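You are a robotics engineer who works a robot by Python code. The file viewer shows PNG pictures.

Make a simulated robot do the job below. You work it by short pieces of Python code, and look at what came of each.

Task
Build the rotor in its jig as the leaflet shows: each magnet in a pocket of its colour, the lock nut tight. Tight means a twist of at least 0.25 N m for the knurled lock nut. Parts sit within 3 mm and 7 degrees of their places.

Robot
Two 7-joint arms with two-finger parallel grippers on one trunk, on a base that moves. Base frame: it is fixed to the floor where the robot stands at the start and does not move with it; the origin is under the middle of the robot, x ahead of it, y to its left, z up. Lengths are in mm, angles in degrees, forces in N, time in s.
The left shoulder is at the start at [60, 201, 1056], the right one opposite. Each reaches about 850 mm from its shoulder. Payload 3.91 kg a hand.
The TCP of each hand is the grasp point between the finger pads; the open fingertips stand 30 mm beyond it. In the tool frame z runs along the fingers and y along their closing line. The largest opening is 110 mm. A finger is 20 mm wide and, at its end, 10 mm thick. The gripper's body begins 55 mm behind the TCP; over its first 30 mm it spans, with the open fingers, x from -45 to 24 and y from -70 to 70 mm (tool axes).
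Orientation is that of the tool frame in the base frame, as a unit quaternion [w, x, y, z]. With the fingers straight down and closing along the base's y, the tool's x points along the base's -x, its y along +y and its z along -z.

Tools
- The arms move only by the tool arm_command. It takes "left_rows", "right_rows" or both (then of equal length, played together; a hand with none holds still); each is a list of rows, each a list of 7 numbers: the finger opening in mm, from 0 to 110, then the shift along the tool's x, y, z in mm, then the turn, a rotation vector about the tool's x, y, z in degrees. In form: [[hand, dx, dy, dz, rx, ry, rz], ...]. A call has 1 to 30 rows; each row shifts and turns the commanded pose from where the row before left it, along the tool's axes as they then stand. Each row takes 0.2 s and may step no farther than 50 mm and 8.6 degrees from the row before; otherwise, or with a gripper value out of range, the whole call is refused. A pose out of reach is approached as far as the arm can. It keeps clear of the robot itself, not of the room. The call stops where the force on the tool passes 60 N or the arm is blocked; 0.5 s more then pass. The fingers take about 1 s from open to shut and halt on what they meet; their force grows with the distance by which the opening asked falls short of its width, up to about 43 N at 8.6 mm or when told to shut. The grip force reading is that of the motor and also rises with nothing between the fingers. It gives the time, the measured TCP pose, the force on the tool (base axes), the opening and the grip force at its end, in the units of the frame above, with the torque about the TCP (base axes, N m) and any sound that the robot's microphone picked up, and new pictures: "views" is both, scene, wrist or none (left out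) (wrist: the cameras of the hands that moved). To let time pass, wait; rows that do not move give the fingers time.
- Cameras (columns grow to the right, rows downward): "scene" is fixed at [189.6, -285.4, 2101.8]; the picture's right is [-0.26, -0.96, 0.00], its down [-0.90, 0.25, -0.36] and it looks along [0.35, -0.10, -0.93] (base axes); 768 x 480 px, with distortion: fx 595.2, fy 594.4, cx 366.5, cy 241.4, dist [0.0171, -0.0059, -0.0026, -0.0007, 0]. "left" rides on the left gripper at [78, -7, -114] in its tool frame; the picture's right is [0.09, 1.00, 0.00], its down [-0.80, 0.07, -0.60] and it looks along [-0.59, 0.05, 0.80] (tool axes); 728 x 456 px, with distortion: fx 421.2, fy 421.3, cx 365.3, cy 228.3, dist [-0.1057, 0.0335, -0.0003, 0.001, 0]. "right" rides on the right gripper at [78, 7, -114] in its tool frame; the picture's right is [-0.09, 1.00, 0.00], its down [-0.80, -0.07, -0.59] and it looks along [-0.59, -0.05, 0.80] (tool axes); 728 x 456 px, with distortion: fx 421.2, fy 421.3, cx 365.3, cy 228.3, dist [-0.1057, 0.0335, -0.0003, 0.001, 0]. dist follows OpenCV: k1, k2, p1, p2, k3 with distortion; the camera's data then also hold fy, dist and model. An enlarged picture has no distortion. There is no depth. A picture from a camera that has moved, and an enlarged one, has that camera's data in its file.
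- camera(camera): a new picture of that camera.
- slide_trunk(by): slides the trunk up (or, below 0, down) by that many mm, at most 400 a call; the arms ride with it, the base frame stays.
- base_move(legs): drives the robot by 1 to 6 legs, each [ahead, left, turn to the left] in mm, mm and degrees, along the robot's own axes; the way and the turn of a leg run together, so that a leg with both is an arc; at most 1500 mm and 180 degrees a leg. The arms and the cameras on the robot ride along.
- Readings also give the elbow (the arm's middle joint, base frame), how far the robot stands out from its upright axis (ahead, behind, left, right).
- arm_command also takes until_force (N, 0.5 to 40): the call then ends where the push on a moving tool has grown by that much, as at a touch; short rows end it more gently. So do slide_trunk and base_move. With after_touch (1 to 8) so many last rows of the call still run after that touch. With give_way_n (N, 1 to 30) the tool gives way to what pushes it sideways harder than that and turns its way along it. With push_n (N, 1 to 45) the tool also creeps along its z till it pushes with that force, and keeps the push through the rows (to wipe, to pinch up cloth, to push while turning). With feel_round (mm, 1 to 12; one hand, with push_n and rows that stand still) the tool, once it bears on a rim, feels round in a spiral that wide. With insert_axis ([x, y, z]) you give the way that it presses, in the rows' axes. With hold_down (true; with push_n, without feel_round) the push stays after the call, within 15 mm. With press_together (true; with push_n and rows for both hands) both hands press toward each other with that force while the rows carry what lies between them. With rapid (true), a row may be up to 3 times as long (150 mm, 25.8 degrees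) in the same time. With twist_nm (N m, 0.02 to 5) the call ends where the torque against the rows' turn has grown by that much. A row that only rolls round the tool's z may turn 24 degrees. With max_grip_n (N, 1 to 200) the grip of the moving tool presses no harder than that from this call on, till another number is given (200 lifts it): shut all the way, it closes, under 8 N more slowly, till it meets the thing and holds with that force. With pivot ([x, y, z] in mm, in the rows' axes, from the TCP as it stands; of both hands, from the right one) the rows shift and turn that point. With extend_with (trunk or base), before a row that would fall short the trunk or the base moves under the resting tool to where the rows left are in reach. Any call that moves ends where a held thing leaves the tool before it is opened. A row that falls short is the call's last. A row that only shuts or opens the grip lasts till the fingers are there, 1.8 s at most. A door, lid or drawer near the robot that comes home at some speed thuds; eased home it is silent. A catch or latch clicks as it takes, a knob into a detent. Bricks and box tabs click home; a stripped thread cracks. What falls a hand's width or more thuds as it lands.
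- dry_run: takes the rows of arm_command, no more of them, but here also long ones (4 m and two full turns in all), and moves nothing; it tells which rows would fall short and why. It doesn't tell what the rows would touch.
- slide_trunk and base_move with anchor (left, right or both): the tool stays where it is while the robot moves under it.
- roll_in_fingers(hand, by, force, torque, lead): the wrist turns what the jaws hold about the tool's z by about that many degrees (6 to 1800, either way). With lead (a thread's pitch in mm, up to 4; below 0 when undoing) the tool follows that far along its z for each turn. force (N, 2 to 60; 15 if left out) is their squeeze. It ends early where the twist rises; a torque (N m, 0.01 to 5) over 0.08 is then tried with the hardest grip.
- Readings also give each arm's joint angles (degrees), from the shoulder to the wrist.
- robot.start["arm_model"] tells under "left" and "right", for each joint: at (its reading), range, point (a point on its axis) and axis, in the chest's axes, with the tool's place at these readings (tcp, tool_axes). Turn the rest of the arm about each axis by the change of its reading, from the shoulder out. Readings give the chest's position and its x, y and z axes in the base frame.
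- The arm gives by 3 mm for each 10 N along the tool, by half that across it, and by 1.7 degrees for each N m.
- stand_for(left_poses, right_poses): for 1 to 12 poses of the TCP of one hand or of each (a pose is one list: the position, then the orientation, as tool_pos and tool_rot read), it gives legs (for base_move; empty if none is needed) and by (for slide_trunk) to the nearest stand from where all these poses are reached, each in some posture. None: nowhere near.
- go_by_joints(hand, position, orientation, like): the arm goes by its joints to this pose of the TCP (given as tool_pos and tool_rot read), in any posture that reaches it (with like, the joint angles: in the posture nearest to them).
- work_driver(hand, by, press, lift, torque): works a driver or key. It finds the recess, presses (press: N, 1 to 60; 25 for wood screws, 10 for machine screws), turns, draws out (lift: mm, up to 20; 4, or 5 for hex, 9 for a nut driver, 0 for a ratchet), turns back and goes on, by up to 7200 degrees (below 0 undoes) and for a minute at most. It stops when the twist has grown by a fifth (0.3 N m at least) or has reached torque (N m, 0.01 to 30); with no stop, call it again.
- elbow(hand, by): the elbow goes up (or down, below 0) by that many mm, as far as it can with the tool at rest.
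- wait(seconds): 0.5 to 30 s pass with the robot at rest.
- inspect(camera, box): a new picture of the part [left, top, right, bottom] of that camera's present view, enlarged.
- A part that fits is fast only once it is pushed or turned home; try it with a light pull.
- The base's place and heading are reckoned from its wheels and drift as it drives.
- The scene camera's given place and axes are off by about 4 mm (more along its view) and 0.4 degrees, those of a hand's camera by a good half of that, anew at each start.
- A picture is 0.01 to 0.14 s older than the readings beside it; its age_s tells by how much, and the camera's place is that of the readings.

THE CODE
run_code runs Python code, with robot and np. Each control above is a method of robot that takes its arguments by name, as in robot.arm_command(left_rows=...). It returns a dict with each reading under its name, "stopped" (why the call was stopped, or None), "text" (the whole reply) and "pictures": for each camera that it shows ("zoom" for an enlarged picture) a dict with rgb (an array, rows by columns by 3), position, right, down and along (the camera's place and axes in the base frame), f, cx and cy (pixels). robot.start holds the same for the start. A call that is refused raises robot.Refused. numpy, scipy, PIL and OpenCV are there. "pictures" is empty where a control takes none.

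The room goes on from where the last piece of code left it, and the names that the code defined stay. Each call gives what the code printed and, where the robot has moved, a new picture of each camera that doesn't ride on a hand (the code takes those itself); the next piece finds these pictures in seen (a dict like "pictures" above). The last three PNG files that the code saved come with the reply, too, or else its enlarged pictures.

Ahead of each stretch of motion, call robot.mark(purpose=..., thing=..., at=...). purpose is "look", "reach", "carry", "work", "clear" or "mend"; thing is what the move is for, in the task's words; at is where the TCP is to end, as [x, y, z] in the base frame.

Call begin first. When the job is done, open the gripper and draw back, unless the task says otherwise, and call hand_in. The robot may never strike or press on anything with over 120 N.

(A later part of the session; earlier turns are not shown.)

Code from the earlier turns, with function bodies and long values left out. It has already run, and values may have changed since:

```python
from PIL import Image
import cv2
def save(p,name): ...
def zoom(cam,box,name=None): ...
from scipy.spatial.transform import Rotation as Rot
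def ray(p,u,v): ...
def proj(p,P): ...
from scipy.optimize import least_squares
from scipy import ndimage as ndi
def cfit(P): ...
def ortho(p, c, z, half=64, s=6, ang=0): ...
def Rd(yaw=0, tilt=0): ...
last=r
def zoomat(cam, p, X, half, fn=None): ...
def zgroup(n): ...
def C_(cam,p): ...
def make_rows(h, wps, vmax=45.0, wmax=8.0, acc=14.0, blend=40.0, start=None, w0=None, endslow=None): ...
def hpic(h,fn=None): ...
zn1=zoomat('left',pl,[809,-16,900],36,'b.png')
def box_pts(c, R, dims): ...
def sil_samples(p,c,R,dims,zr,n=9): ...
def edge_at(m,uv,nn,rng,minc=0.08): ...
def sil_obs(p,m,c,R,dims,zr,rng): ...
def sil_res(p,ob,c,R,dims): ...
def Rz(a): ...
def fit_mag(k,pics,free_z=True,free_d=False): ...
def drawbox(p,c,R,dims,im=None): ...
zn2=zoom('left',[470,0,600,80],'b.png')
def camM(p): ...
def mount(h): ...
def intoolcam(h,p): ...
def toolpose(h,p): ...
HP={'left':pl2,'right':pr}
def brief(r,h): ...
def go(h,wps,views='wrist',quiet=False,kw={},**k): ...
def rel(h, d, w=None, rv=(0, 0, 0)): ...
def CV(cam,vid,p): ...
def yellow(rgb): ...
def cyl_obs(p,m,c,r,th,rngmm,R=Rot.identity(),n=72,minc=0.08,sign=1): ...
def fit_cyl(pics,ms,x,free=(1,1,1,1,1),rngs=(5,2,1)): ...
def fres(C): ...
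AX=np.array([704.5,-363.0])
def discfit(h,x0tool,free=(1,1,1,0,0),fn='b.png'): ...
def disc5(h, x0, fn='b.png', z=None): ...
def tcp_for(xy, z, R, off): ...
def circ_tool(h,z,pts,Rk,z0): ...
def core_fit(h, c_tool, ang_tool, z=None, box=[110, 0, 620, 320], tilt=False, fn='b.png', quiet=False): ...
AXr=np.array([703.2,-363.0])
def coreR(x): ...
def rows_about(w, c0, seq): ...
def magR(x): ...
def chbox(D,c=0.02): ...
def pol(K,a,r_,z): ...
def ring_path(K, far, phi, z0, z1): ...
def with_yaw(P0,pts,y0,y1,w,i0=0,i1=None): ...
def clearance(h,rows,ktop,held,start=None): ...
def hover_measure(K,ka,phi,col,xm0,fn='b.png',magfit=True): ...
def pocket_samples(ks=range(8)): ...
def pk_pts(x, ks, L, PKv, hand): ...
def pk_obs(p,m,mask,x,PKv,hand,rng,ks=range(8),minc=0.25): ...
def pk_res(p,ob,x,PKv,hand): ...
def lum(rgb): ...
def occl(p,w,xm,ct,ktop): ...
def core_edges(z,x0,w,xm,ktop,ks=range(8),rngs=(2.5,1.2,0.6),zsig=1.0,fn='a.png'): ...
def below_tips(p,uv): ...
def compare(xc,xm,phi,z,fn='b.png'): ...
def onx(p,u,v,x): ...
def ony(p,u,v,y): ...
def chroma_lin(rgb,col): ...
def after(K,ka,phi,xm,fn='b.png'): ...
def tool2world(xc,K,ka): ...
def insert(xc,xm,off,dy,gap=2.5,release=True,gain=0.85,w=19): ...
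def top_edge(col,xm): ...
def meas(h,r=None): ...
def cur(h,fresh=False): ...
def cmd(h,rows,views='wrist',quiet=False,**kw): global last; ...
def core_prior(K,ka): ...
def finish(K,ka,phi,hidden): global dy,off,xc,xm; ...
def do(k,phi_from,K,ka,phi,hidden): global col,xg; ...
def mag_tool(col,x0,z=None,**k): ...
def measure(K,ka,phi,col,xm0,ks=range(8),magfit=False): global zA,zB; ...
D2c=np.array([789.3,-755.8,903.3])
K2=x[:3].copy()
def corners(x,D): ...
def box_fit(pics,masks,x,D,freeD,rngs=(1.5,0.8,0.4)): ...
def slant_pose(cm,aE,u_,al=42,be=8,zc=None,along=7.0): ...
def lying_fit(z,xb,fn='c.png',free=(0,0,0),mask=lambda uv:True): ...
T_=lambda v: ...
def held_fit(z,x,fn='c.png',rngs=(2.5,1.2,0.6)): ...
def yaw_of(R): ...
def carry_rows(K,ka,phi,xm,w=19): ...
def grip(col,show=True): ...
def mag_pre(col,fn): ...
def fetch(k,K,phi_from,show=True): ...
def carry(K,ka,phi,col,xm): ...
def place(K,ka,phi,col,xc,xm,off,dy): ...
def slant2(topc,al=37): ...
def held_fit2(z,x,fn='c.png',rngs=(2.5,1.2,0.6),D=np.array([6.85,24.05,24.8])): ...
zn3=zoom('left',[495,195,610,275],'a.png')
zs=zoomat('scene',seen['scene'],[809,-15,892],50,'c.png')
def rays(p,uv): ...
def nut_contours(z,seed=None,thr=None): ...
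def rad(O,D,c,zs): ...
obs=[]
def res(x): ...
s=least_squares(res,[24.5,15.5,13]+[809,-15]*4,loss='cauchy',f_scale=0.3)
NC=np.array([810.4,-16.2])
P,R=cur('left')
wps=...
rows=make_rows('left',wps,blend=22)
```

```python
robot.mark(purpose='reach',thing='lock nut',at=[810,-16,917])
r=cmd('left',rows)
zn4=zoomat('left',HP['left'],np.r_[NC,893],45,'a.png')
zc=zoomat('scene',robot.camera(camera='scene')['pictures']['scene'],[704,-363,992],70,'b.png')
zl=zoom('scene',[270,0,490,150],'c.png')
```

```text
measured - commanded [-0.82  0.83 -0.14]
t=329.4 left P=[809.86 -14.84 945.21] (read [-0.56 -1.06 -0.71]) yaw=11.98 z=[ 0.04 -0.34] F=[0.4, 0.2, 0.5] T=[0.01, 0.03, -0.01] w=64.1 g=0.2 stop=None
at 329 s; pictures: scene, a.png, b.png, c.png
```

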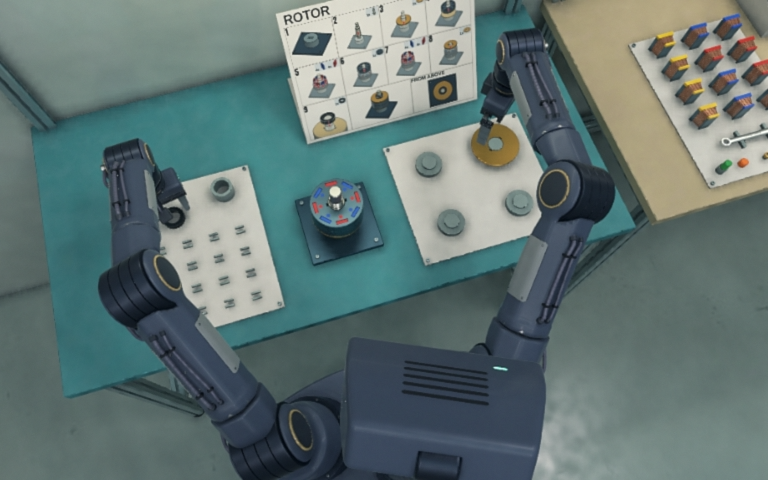

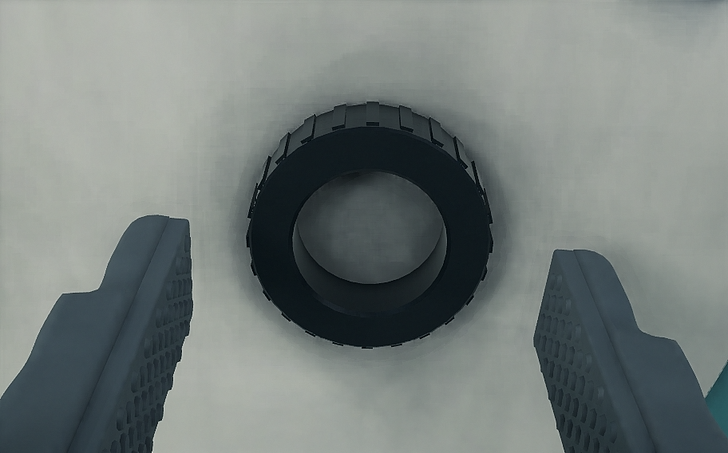

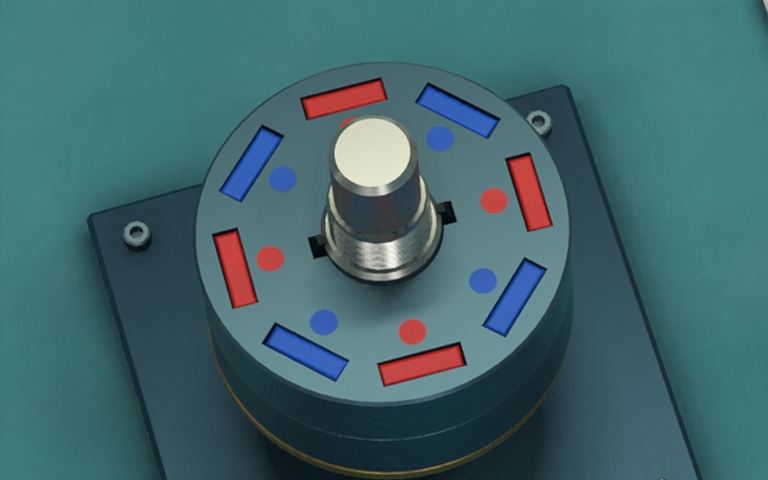

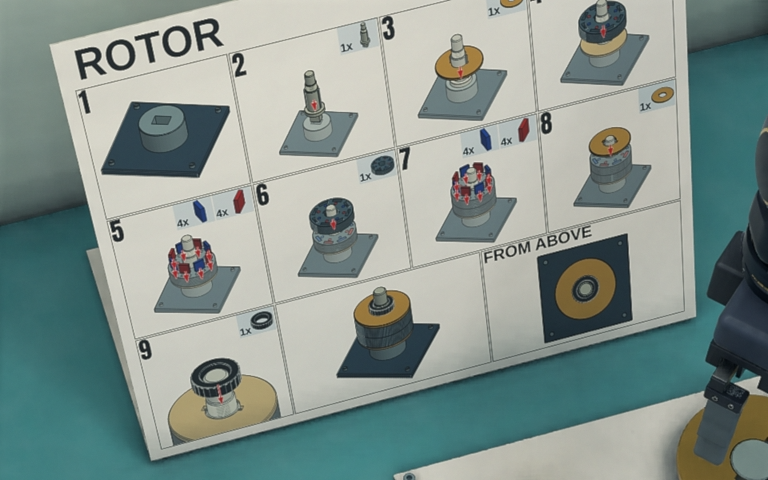

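```python
p=hpic('right');save(p,'a.png');print(cur('right')[0],yaw_of(cur('right')[1]),D2c)
```

```text
[ 804.19 -742.35 1010.22] 42.49477065153033 [ 789.3 -755.8  903.3]
at 329 s; pictures: a.png
```

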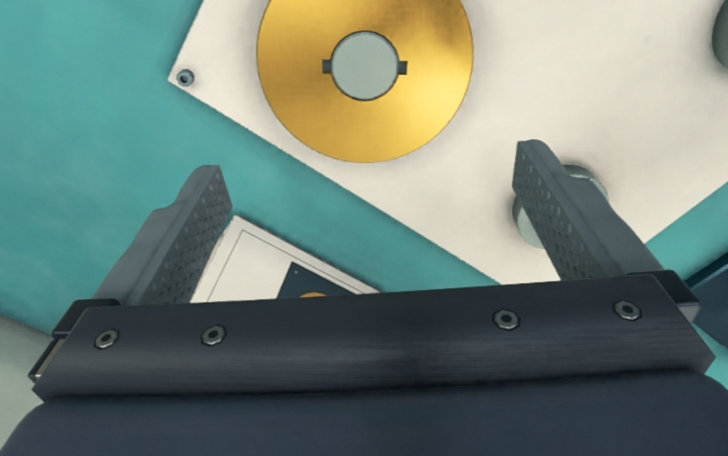

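```python
P,R=cur('right');p,xd=discfit('right',R.inv().apply(D2c-P),fn=None)
R1=Rd(42.5)
G=tcp_for(D2c[:2],D2c[2]+23.7,R1,[0,0,0]);A=tcp_for(D2c[:2],D2c[2]+38,R1,[23,0,0]);print(G,A)
robot.mark(purpose='reach',thing='second brass disc',at=[float(round(a)) for a in G])
r=go('right',[(A,R1,110)],vmax=25)
P,R=cur('right');p,xd=discfit('right',R.inv().apply(D2c-P),fn='b.png')
p,x5=disc5('right',[23,0,38,0,0],fn=None)
```

```text
world (array([ 789.59, -755.56,  903.97,   54.8 ,    4.7 ]), np.float64(0.04564912039533879), [52]) tool [ 19.8    0.21 106.66]
[ 789.3 -755.8  927. ] [ 806.26 -740.26  941.3 ]
   measured - commanded [-0.83 -0.23  0.36]
t=330.7 right P=[ 805.45 -740.98  941.32] (read [-0.05  0.98  0.68]) yaw=42.52 z=[-0.12  0.06] F=[0.2, -0.8, 0.1] T=[0.02, -0.01, -0.03] w=110.4 g=0.0 stop=None
world (array([ 789.2 , -755.43,  903.99,   54.8 ,    4.7 ]), np.float64(0.02315297691438483), [54]) tool [21.72  0.26 37.35]
disc in tool [21.66  0.22 37.26 -0.02  0.15] 0.030584109129739186 91
at 331 s; pictures: scene, b.png
```

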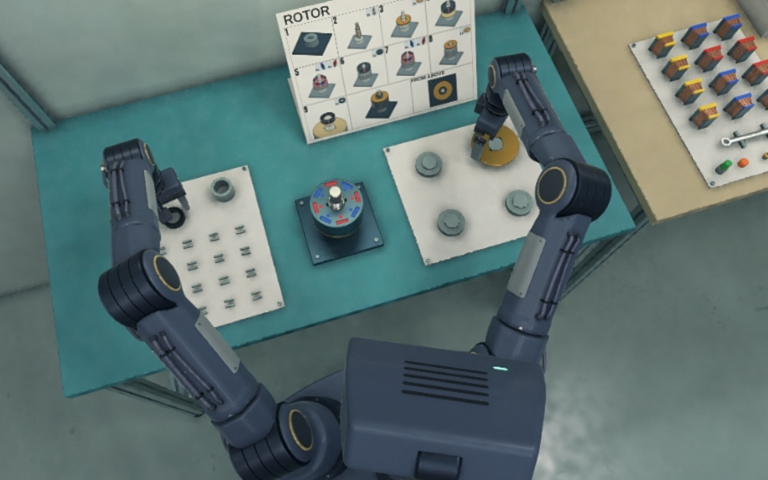

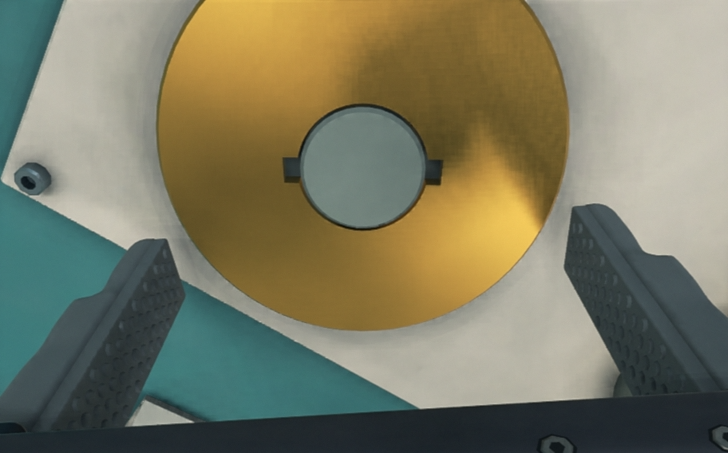

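```python
rows=[[110,0,0.3,4.5,0,0,0],[110,0,0,4.5,0,0,0],[110,1,0,3.5,0,0,0],[110,3.5,0,1.1,0,0,0]]+[[110,4.3,0,0,0,0,0]]*4
r=cmd('right',rows,until_force=5)
p,x5=disc5('right',[0,0,24,0,0] if not r['stopped'] else [*cur('right')[1].inv().apply(np.array([789.2,-755.4,903.9])-cur('right')[0]),0,0])
```

```text
t=332.9 right P=[ 795.3  -748.61  927.61] (read [ 0.5  -0.29  0.59]) yaw=42.42 z=[0.07 0.05] F=[-0.5, 1.1, -0.4] T=[-0.01, -0.05, -0.06] w=110.4 g=0.2 stop=stopped in row 8 (right hand): the force on the tool changed by as much as was asked; the commanded pose now lies on the row's line, as far along as the tool got
   > stopped in row 8 (right hand): the force on the tool changed by as much as was asked; the commanded pose now lies on the row's line, as far along as the tool got
disc in tool [10.52  0.23 24.06 -0.03  0.48] 0.040513768388569044 107
at 333 s; pictures: scene, b.png
```

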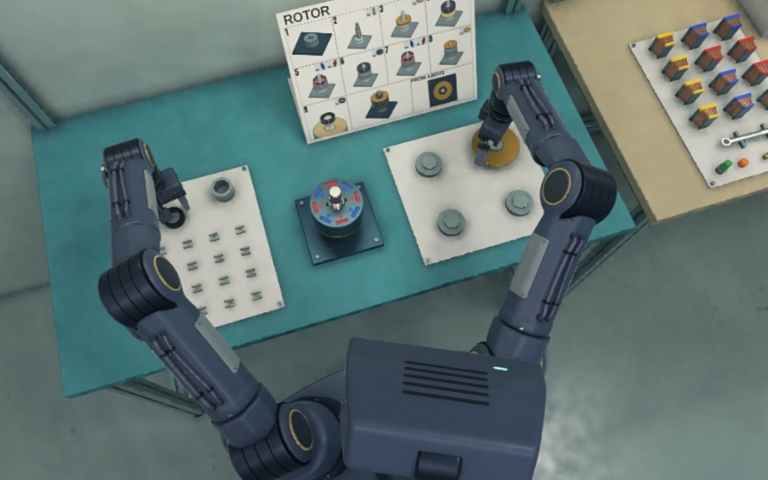

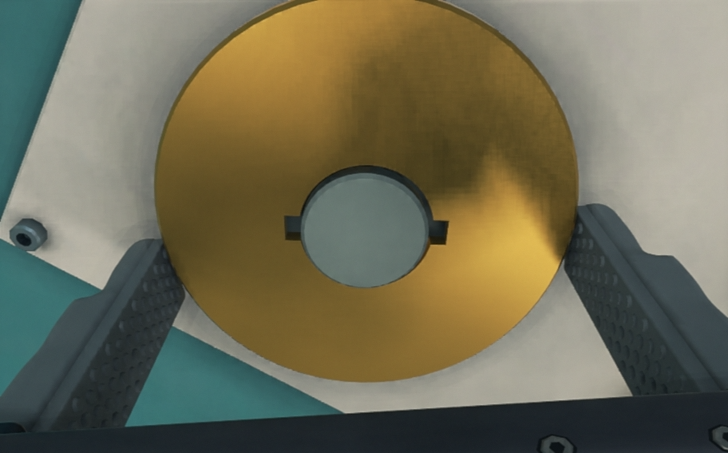

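```python
rows=[[110,1.5,0.3,0.2,0,0,0]]+[[110,2.2,0,0,0,0,0]]*4
r=cmd('right',rows,until_force=11)
p,x5=disc5('right',[4,0,24,0,0])
```

```text
t=334.3 right P=[ 795.18 -749.64  928.79] (read [ 0.62  0.44 -0.19]) yaw=42.67 z=[0.47 0.45] F=[3.6, 1.1, -0.9] T=[0.04, -0.09, -0.03] w=110.5 g=0.3 stop=stopped in row 4 (right hand): the force on the tool changed by as much as was asked; the commanded pose now lies on the row's line, as far along as the tool got
   > stopped in row 4 (right hand): the force on the tool changed by as much as was asked; the commanded pose now lies on the row's line, as far along as the tool got
disc in tool [10.    0.19 24.06 -0.09  1.21] 0.04146590870939064 108
at 334 s; pictures: scene, b.png
```

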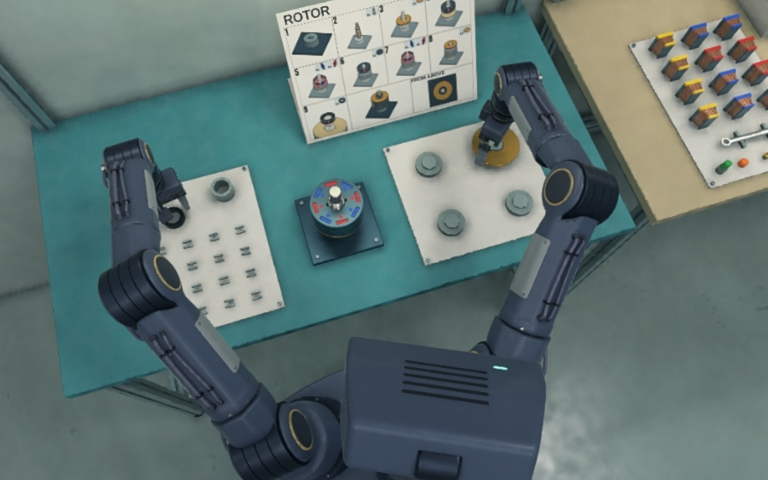

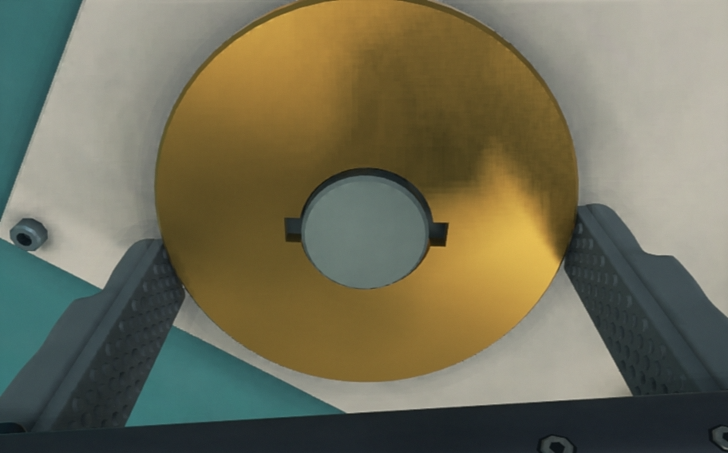

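```python
r=cmd('right',[[0,-0.4,0,0,0,0,0]])
p,x5=disc5('right',x5,fn=None)
```

```text
measured - commanded [-0.47  0.36 -0.44]
t=334.9 right P=[ 794.64 -748.58  928.01] (read [ 1.36 -0.42  0.49]) yaw=42.75 z=[ 0.02 -0.02] F=[3.6, -1.0, 0.0] T=[0.07, -0.08, 0.01] w=109.7 g=41.6 stop=None
disc in tool [ 9.97  0.26 24.1  -0.12  0.45] 0.03602048574841462 108
at 335 s; pictures: scene, 679_zoom.png
```

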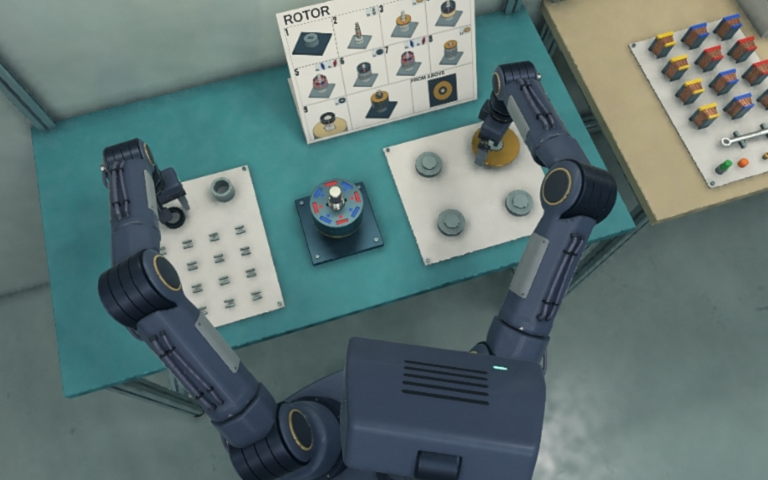

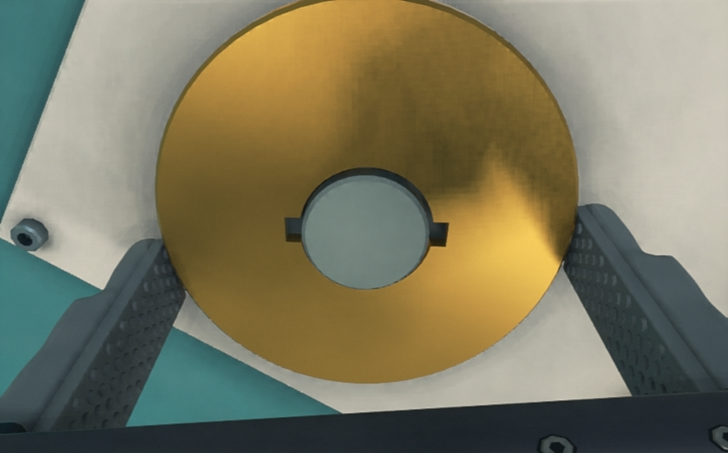

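```python
robot.mark(purpose='carry',thing='second brass disc',at=[714,-362,1022])
r=cmd('right',[[0,-0.7,0,-1.5,0,0,0],[0,0,0,-3,0,0,0],[0,0,0,-5,0,0,0],[0,0,0,-7,0,0,0],[0,0,0,-6,0,0,0]])
p,x5=disc5('right',x5,fn='b.png')
pz=p
o=ortho(p,x5[:2],x5[2],half=30,s=12);Image.fromarray(o).save('c.png')
```

```text
measured - commanded [ 0.13 -0.44 -1.65]
t=336.4 right P=[ 795.3  -748.52  949.95] (read [ 1.6  -0.98 -1.25]) yaw=42.71 z=[-0.17  0.04] F=[-0.2, 0.5, -3.5] T=[0.02, -0.05, 0.0] w=109.6 g=41.0 stop=None
disc in tool [ 9.95  0.24 24.21  0.02  0.18] 0.054401027160071766 108
at 336 s; pictures: scene, b.png, c.png
```

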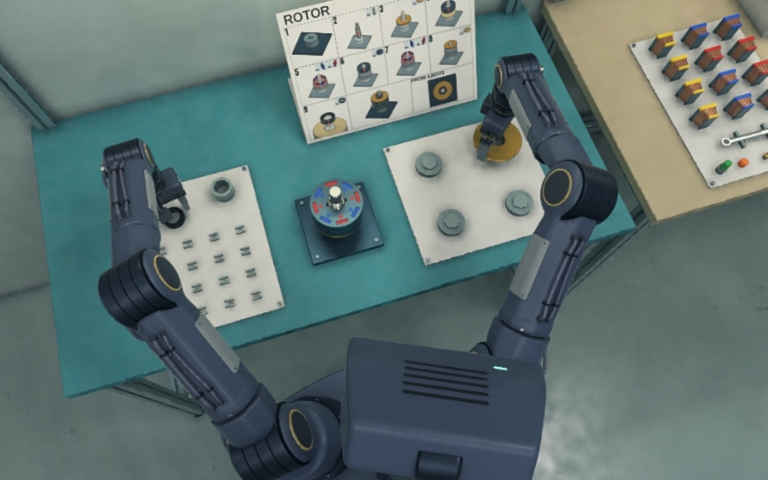

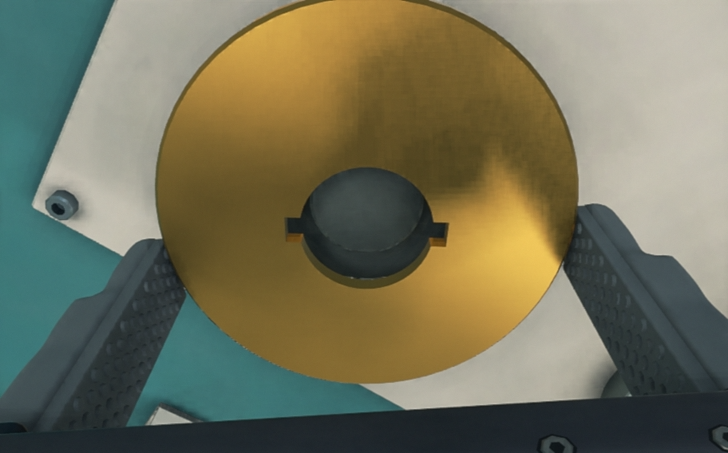

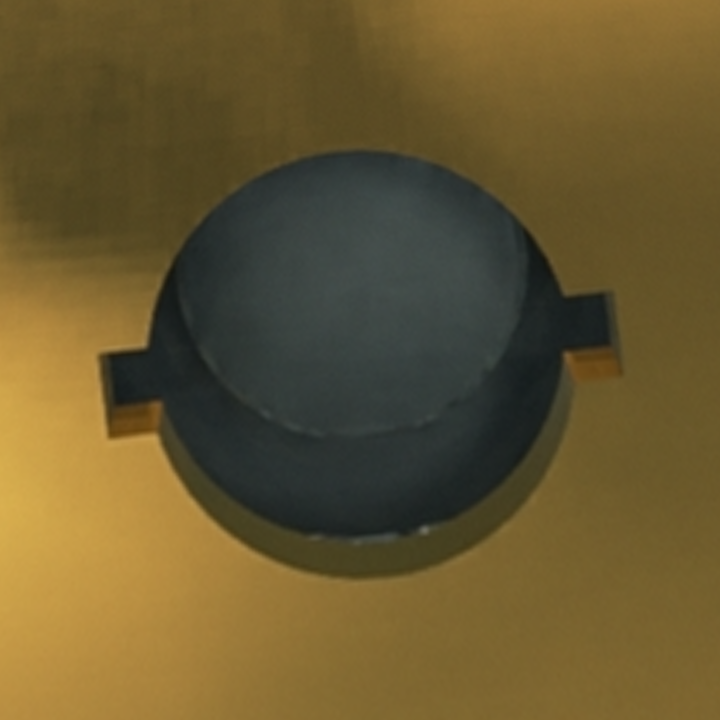

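```python
P,R=cur('right');R1=Rd(7.3);offd=np.array([9.6,0.2,0]);print(AXr)
T=tcp_for(AXr+[0.5,0],1080,R1,offd)
wps=[(P+[-4,15,70],Rd(40),0,24),(T+[22,-110,14],Rd(14),0,34),(T+[0,0,14],R1,0,24),(T,R1,0,8)]
rows=make_rows('right',wps,vmax=34,acc=6,blend=45)
Pq,Rq=P,R
for row in rows:
    Pq=Pq+Rq.apply(row[1:4]);Rq=Rq*Rot.from_rotvec(np.radians(row[4:]));c=Pq+Rq.apply([9.6,0.2,29.5]);print(c.round(0),round(np.linalg.norm(c[:2]-AX)),end=' | ')
print(robot.dry_run(right_rows=rows)['text'][:300])
```

```text
[ 703.2 -363. ]
[ 789. -754.  926.] 400 | [ 788. -752.  937.] 397 | [ 787. -748.  953.] 394 | [ 785. -741.  973.] 387 | [ 782. -728.  989.] 373 | [ 777. -704. 1001.] 349 | [ 769. -672. 1010.] 316 | [ 762. -640. 1019.] 283 | [ 755. -608. 1028.] 250 | [ 748. -575. 1036.] 217 | [ 741. -543. 1045.] 184 | [ 734. -511. 1054.] 151 | [ 728. -483. 1060.] 122 | [ 723. -459. 1063.] 98 | [ 718. -435. 1064.] 74 | [ 713. -412. 1064.] 49 | [ 709. -389. 1064.] 27 | [ 706. -373. 1064.] 10 | [ 704. -364. 1062.] 1 | [ 704. -363. 1056.] 1 | [ 704. -363. 1050.] 1 | every row is in reach
at 336 s; pictures: scene
```

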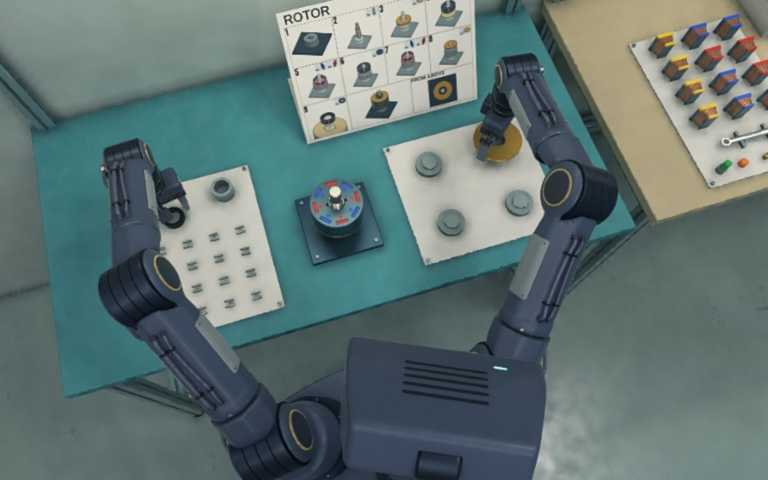

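```python
T=tcp_for(AXr+[0.5,0],1057,R1,offd)
wps=[(P+[-4,15,70],Rd(40),0,24),(T+[22,-110,37],Rd(14),0,34),(T+[0,0,37],R1,0,24),(T,R1,0,8)]
rows=make_rows('right',wps,vmax=34,acc=6,blend=45)
Pq,Rq=P,R
for row in rows:
    Pq=Pq+Rq.apply(row[1:4]);Rq=Rq*Rot.from_rotvec(np.radians(row[4:]));c=Pq+Rq.apply([9.6,0.2,29.5]);d=np.linalg.norm(c[:2]-AXr-[.5,0])
    assert d>90 or c[2]>1052 or d<0.5,(c,d)
r=cmd('right',rows)
p,x5=disc5('right',x5,fn='b.png')
z=zoom('right',[290,90,440,230],'a.png');pz=C_('right',intoolcam('right',z))
P,R=cur('right');zt=P[2]-1043;print(zt)
o=ortho(pz,offd[:2],zt,half=20,s=18);Image.fromarray(o).save('c.png')
```

```text
measured - commanded [ 1.04  0.96 -0.24]
t=342.2 right P=[ 714.17 -361.53 1056.33] (read [0.23 1.03 0.87]) yaw=7.33 z=[0.02 0.03] F=[0.6, 0.9, -2.9] T=[0.0, -0.01, 0.0] w=109.6 g=41.2 stop=None
disc in tool [ 9.97  0.25 24.09  0.05  0.16] 0.0275871736335625 108
13.91725189903741
at 342 s; pictures: scene, b.png, a.png, c.png
```

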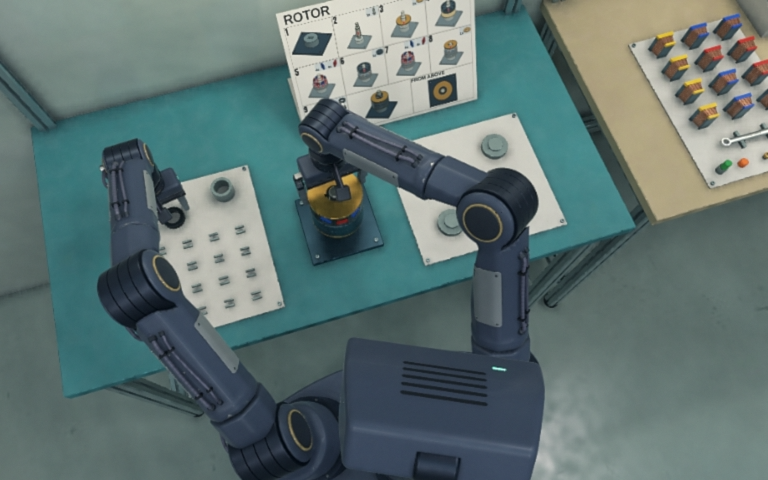

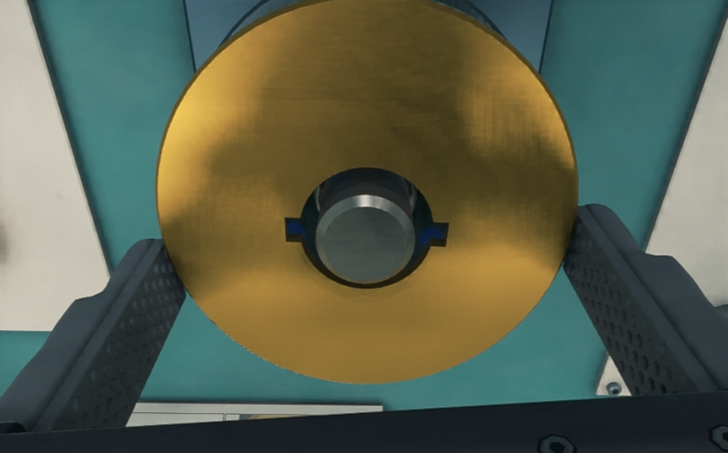

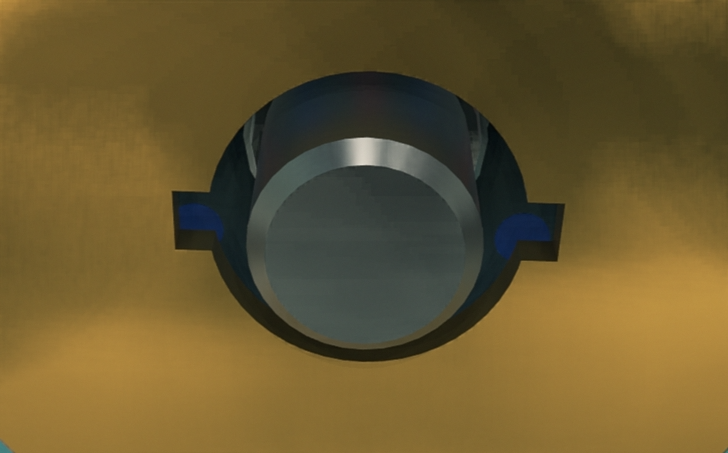

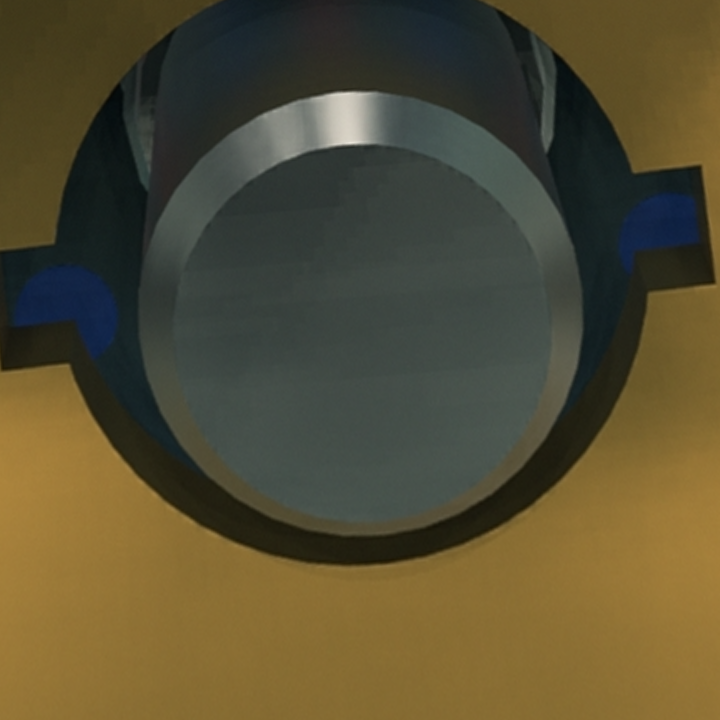

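```python
r=cmd('right',[[0,0.9,-0.1,4,0,0,0],[0,0.5,0,7,0,0,0],[0,0,0,8,0,0,0],[0,0,0,5,0,0,0],[0,0,0,2.5,0,0,0]])
z=zoom('right',[280,90,450,270],'a.png');pz=C_('right',intoolcam('right',z))
P,R=cur('right');zt=P[2]-1043;print(zt)
o=ortho(pz,offd[:2],zt,half=20,s=18);Image.fromarray(o).save('c.png')
o=ortho(pz,offd[:2],P[2]-997,half=30,s=12);Image.fromarray(o).save('b.png')
```

```text
measured - commanded [ 1.81 -0.13 -0.16]
t=343.6 right P=[ 713.99 -362.08 1030.42] (read [ 0.11  0.08 -0.32]) yaw=7.27 z=[0.08 0.1 ] F=[0.2, -0.9, -3.4] T=[0.04, -0.05, -0.03] w=109.6 g=41.5 stop=None
-12.614664889875485
at 344 s; pictures: scene, a.png, c.png, b.png
```

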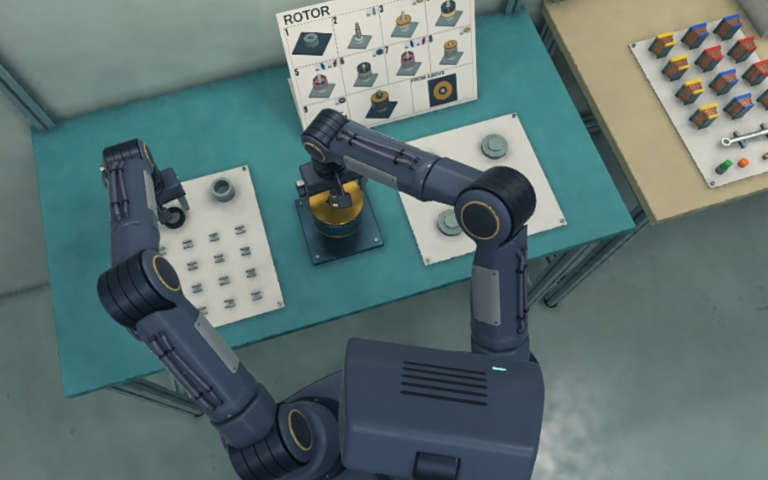

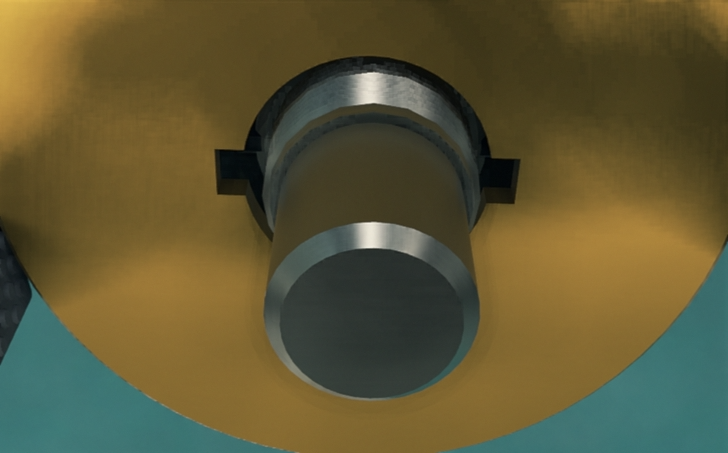

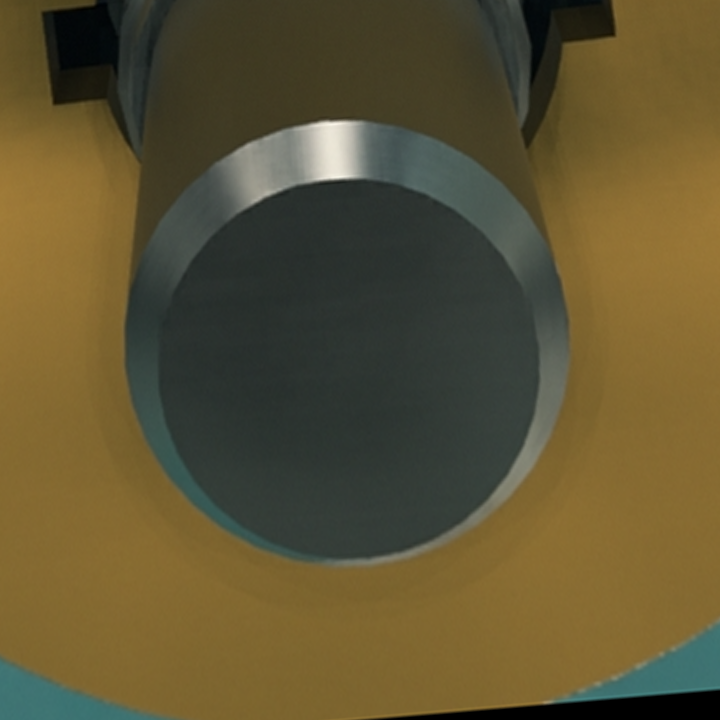

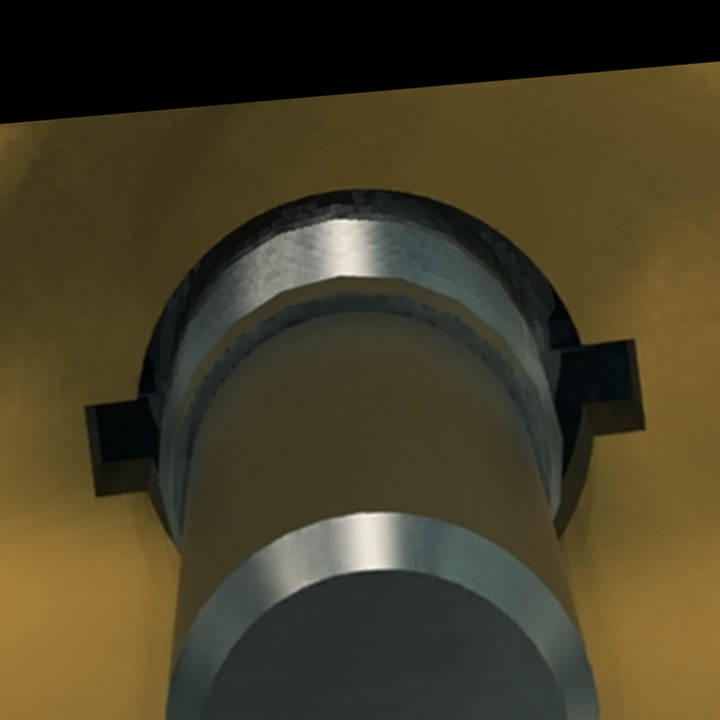

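```python
r=cmd('right',[[0,0,0.4,2,0,0,0],[0,0,0,2,0,0,0]]+[[0,0,0,1.5,0,0,0]]*5,until_force=8)
z=zoom('right',[280,90,450,270],'a.png');pz=C_('right',intoolcam('right',z))
p,x5=disc5('right',x5,fn='b.png')
zc=zoomat('scene',robot.camera(camera='scene')['pictures']['scene'],[704,-363,992],70,'c.png')
```

```text
t=345.7 right P=[ 713.01 -362.11 1022.48] (read [2.19 0.41 0.52]) yaw=7.22 z=[-0.01 -0.18] F=[0.5, 0.1, -2.1] T=[-0.06, -0.04, -0.03] w=109.6 g=41.5 stop=stopped in row 7 (right hand): the force on the tool changed by as much as was asked; the commanded pose now lies on the row's line, as far along as the tool got
   > stopped in row 7 (right hand): the force on the tool changed by as much as was asked; the commanded pose now lies on the row's line, as far along as the tool got
disc in tool [10.02  0.24 24.05  0.03  0.18] 0.028917935377623424 108
at 346 s; pictures: scene, a.png, b.png, c.png
```

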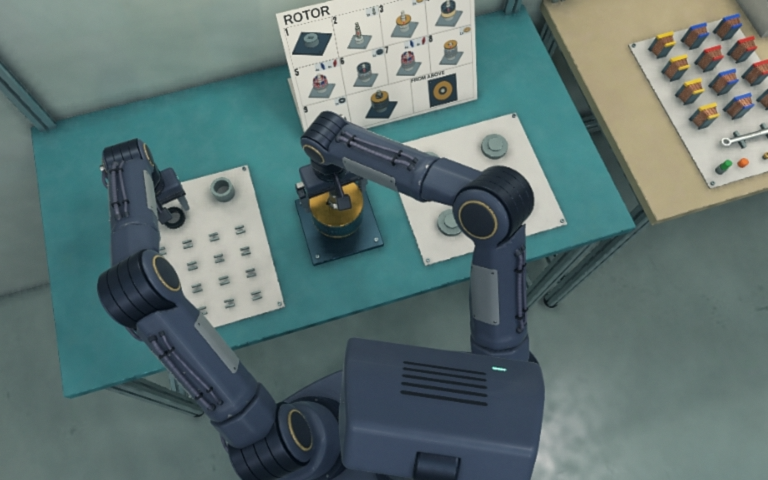

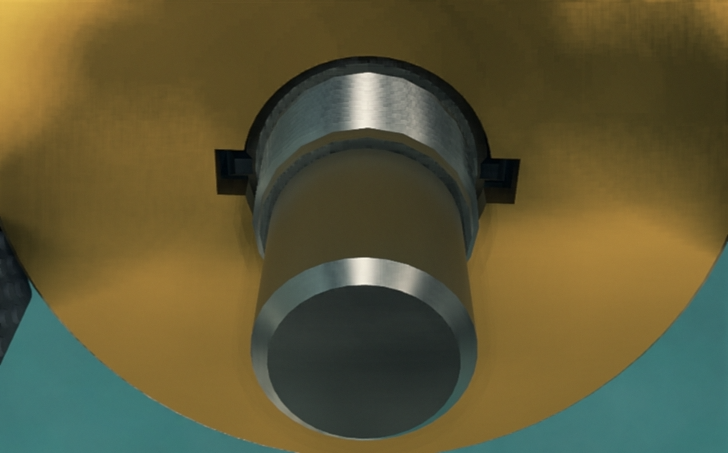

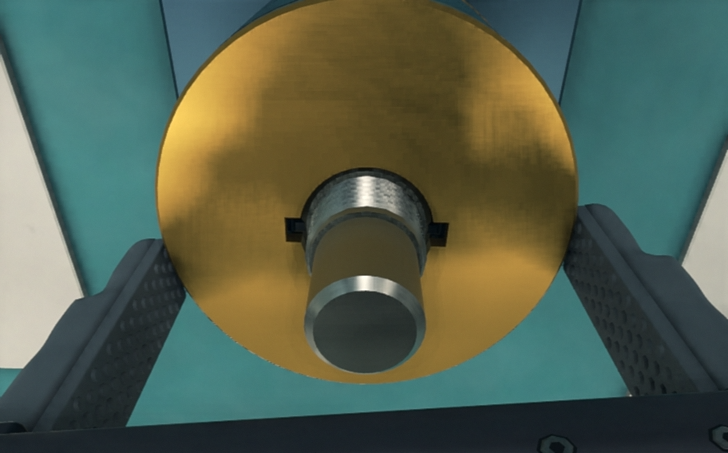

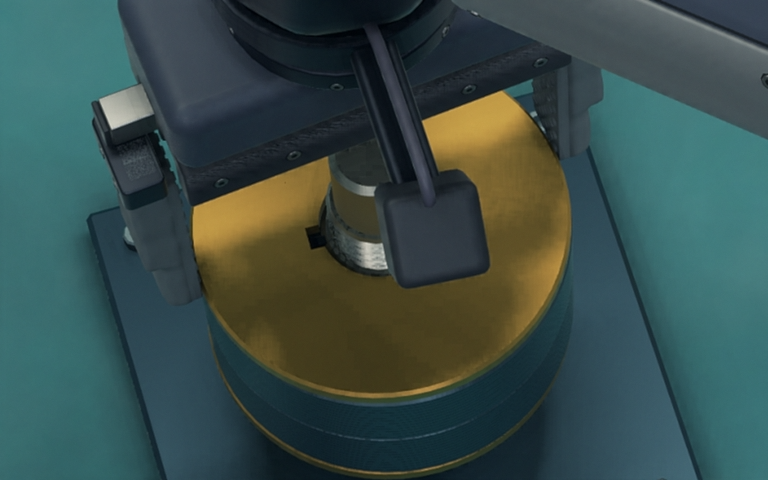

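```python
robot.mark(purpose='clear',thing='second brass disc',at=[790,-640,1110])
r=cmd('right',[[110,0,0,0,0,0,0],[110,-1.5,0,0,0,0,0],[110,-3,0,0,0,0,0],[110,-4.5,0,-0.5,0,0,0],[110,-5,0,-1.5,0,0,0]],until_force=20)
p,x5=disc5('right',[24,0.2,26.5,0,0],fn='b.png')
P,R=cur('right');print('disc top centre',P+R.apply(x5[:3]))
```

```text
measured - commanded [-0.63  0.19 -2.13]
t=347.2 right P=[ 726.13 -360.18 1022.87] (read [ 2.47  0.48 -0.57]) yaw=7.16 z=[-0.15 -0.33] F=[-0.8, 0.4, 0.2] T=[0.01, 0.01, 0.02] w=110.1 g=0.1 stop=None
disc in tool [24.08  0.29 26.71 -0.16  0.  ] 0.024081969770499354 90
disc top centre [ 703.7  -362.87  997.  ]
at 347 s; pictures: scene, b.png
```

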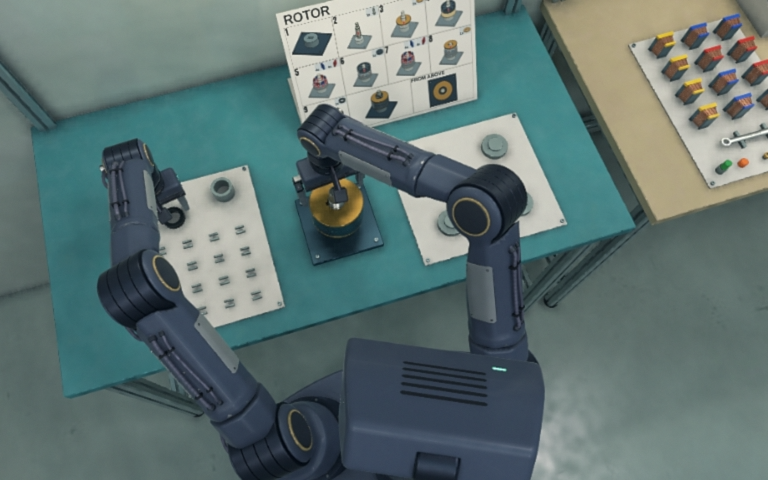

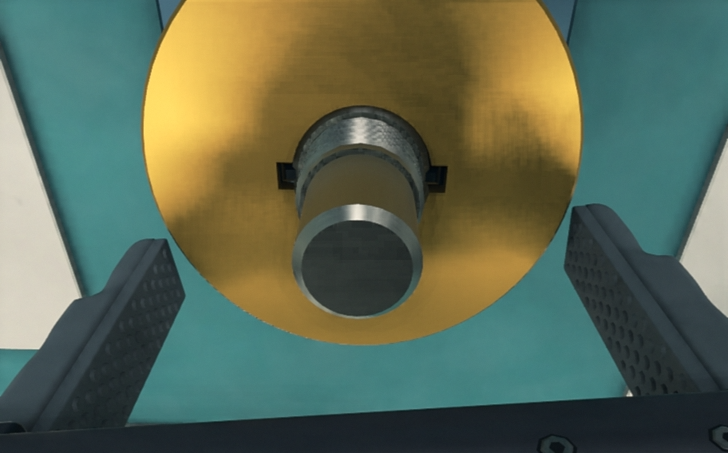

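```python
P,R=cur('right')
rows=make_rows('right',[(P+[10,0,72],R,110,28),(np.array([770,-620,1110.]),Rd(15),110)],blend=25)
print(clearance('right',rows[2:],997.6,False,start=(P+[0,0,14],R)) if False else len(rows))
robot.mark(purpose='clear',thing='second brass disc',at=[770,-620,1110])
r=cmd('right',rows,views='none')
zc=zoomat('scene',robot.camera(camera='scene')['pictures']['scene'],[704,-363,992],70,'c.png')
p=hpic('left');zn4=zoomat('left',p,np.r_[NC,893],38,'a.png')
pt=C_('left',intoolcam('left',zn4));co,ci=nut_contours(zn4,None,48)
im=zn4['rgb'].copy()
for q in co:cv2.circle(im,(int(q[0]),int(q[1])),1,(0,255,0),-1)
if ci is not None:
    for q in ci:cv2.circle(im,(int(q[0]),int(q[1])),1,(255,0,0),-1)
Image.fromarray(im).save('b.png')
```

```text
11
   measured - commanded [-1.62  0.46  1.91]
t=349.9 right P=[ 769.  -619.6 1111.2]  yaw=14.70 z=[-0.23 -0.03] F=[1.0, 0.2, -0.5] T=[0.0, -0.03, 0.01] w=110.1 g=0.0 stop=None
at 350 s; pictures: scene, c.png, a.png, b.png
```

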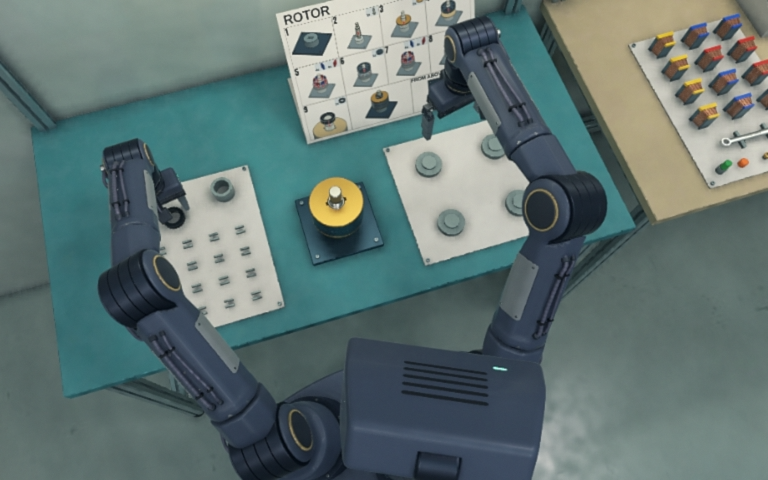

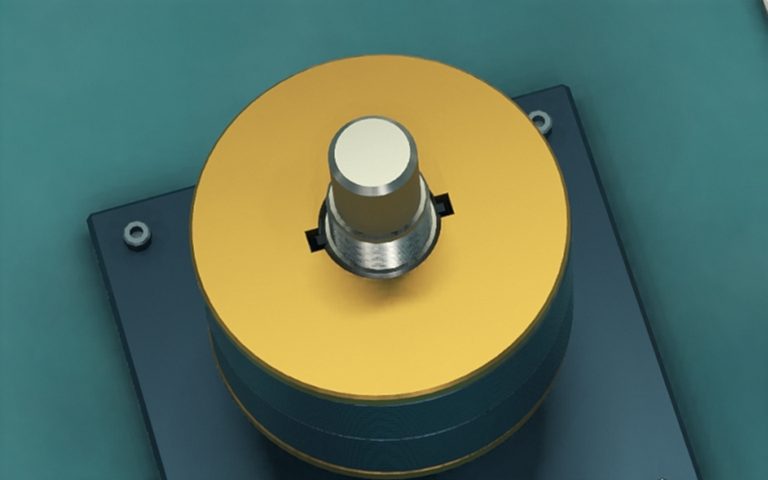

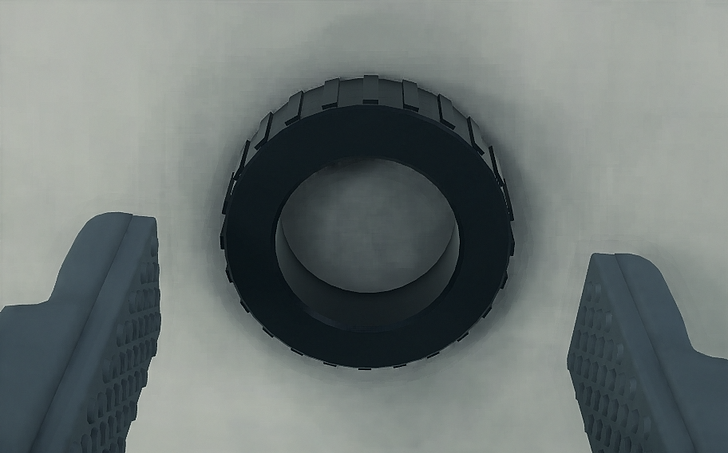

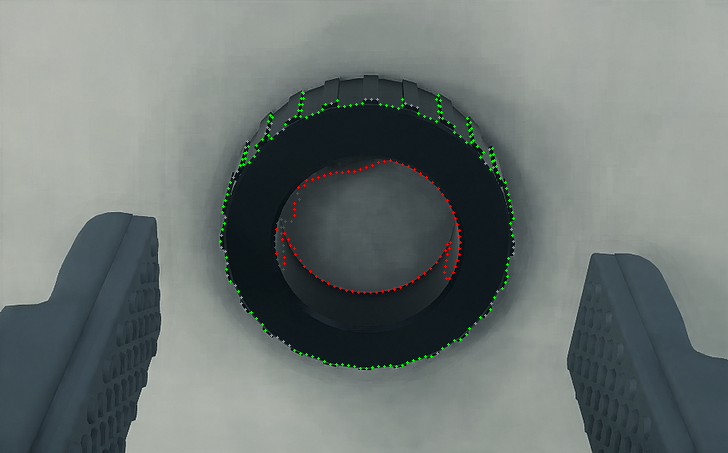

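```python
def bright(im,g=0.55):return (255*(im/255.)**g).clip(0,255).astype(np.uint8)
def circ_edges(p,c,zt,R,angs,rng=1.2,sign=1):
    g=np.log(ndi.gaussian_filter(p['rgb'].astype(float).mean(2),0.8)+12);out=[]
    rr=np.linspace(R-rng,R+rng,61)
    for a in np.radians(angs):
        X=np.c_[c[0]+rr*np.cos(a),c[1]+rr*np.sin(a),np.full(len(rr),zt)];uv=proj(p,X)
        v=ndi.map_coordinates(g,[uv[:,1],uv[:,0]],order=1);d=np.gradient(v)*sign if sign else np.abs(np.gradient(v));k=np.argmax(d[2:-2])+2
        out.append((*X[k],d[k]))
    return np.array(out)
P,R=cur('left');zt=P[2]-899.4;c0=R.inv().apply(np.r_[NC,899.4]-P);print(c0)
o=bright(ortho(pt,c0,zt,half=30,s=12))
e1=circ_edges(pt,c0,zt,15.5,np.arange(-85,86,5),2,-1);print(cfit(e1))
e2=circ_edges(pt,c0,zt,24,np.arange(90,271,3),2,1);print(cfit(e2))
for e in np.vstack([e1,e2]):cv2.circle(o,(int(360-(e[1]-c0[1])*12),int(360-(e[0]-c0[0])*12)),1,(0,255,0),-1)
Image.fromarray(o).save('a.png')
```

```text
[-0.23 -0.3  45.55]
(array([-0.13, -0.7 ]), np.float64(15.535569554695774), np.float64(0.4018532157604591))
(array([ 0.4 , -0.75]), np.float64(24.18708713428468), np.float64(0.2570830996548805))
at 350 s; pictures: a.png
```

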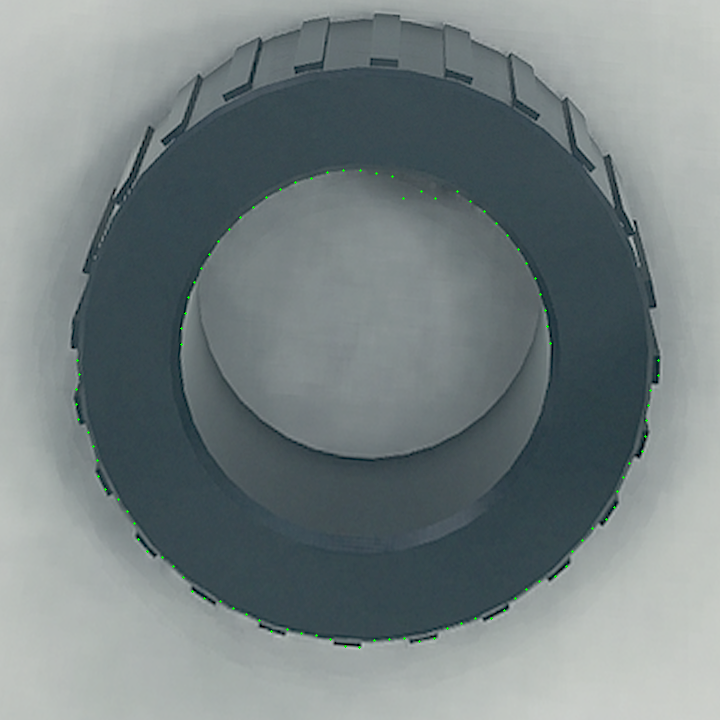

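```python
def nut_tool(x0,fn='a.png',z=None):
    # nut in the tool frame: centre of its top face
    if z is None:
        pp=C_('left',intoolcam('left',HP['left'] or hpic('left')));uv=proj(pp,np.array(x0)+[0,0,5])[0];z=zoom('left',[float(uv[0]-112),float(uv[1]-70),float(uv[0]+112),float(uv[1]+70)])
    pt=C_('left',intoolcam('left',z));o=bright(ortho(pt,x0,x0[2],half=30,s=12))
    for R_ in (15.5,23.8):cv2.circle(o,(360*16-8,360*16-8),int(R_*12*16),(0,255,0),1,shift=4)
    Image.fromarray(o).save(fn);return z,pt
robot.mark(purpose='reach',thing='lock nut',at=[810,-16,918])
r=cmd('left',[[62,0,-0.3,5,0,0,0],[60,0,-0.4,9,0,0,0],[58,0,0,8,0,0,0],[58,0,0,5,0,0,0]])
z,pt=nut_tool([0,-0.1,18.5]);save(z,'b.png')
```

```text
measured - commanded [-1.49  0.02 -0.35]
t=351.7 left P=[809.14 -16.11 918.11] (read [-0.74 -0.99 -1.01]) yaw=11.91 z=[-0.14 -0.28] F=[-0.1, 0.0, -0.1] T=[0.04, 0.03, -0.02] w=58.0 g=0.0 stop=None
at 352 s; pictures: scene, a.png, b.png
```

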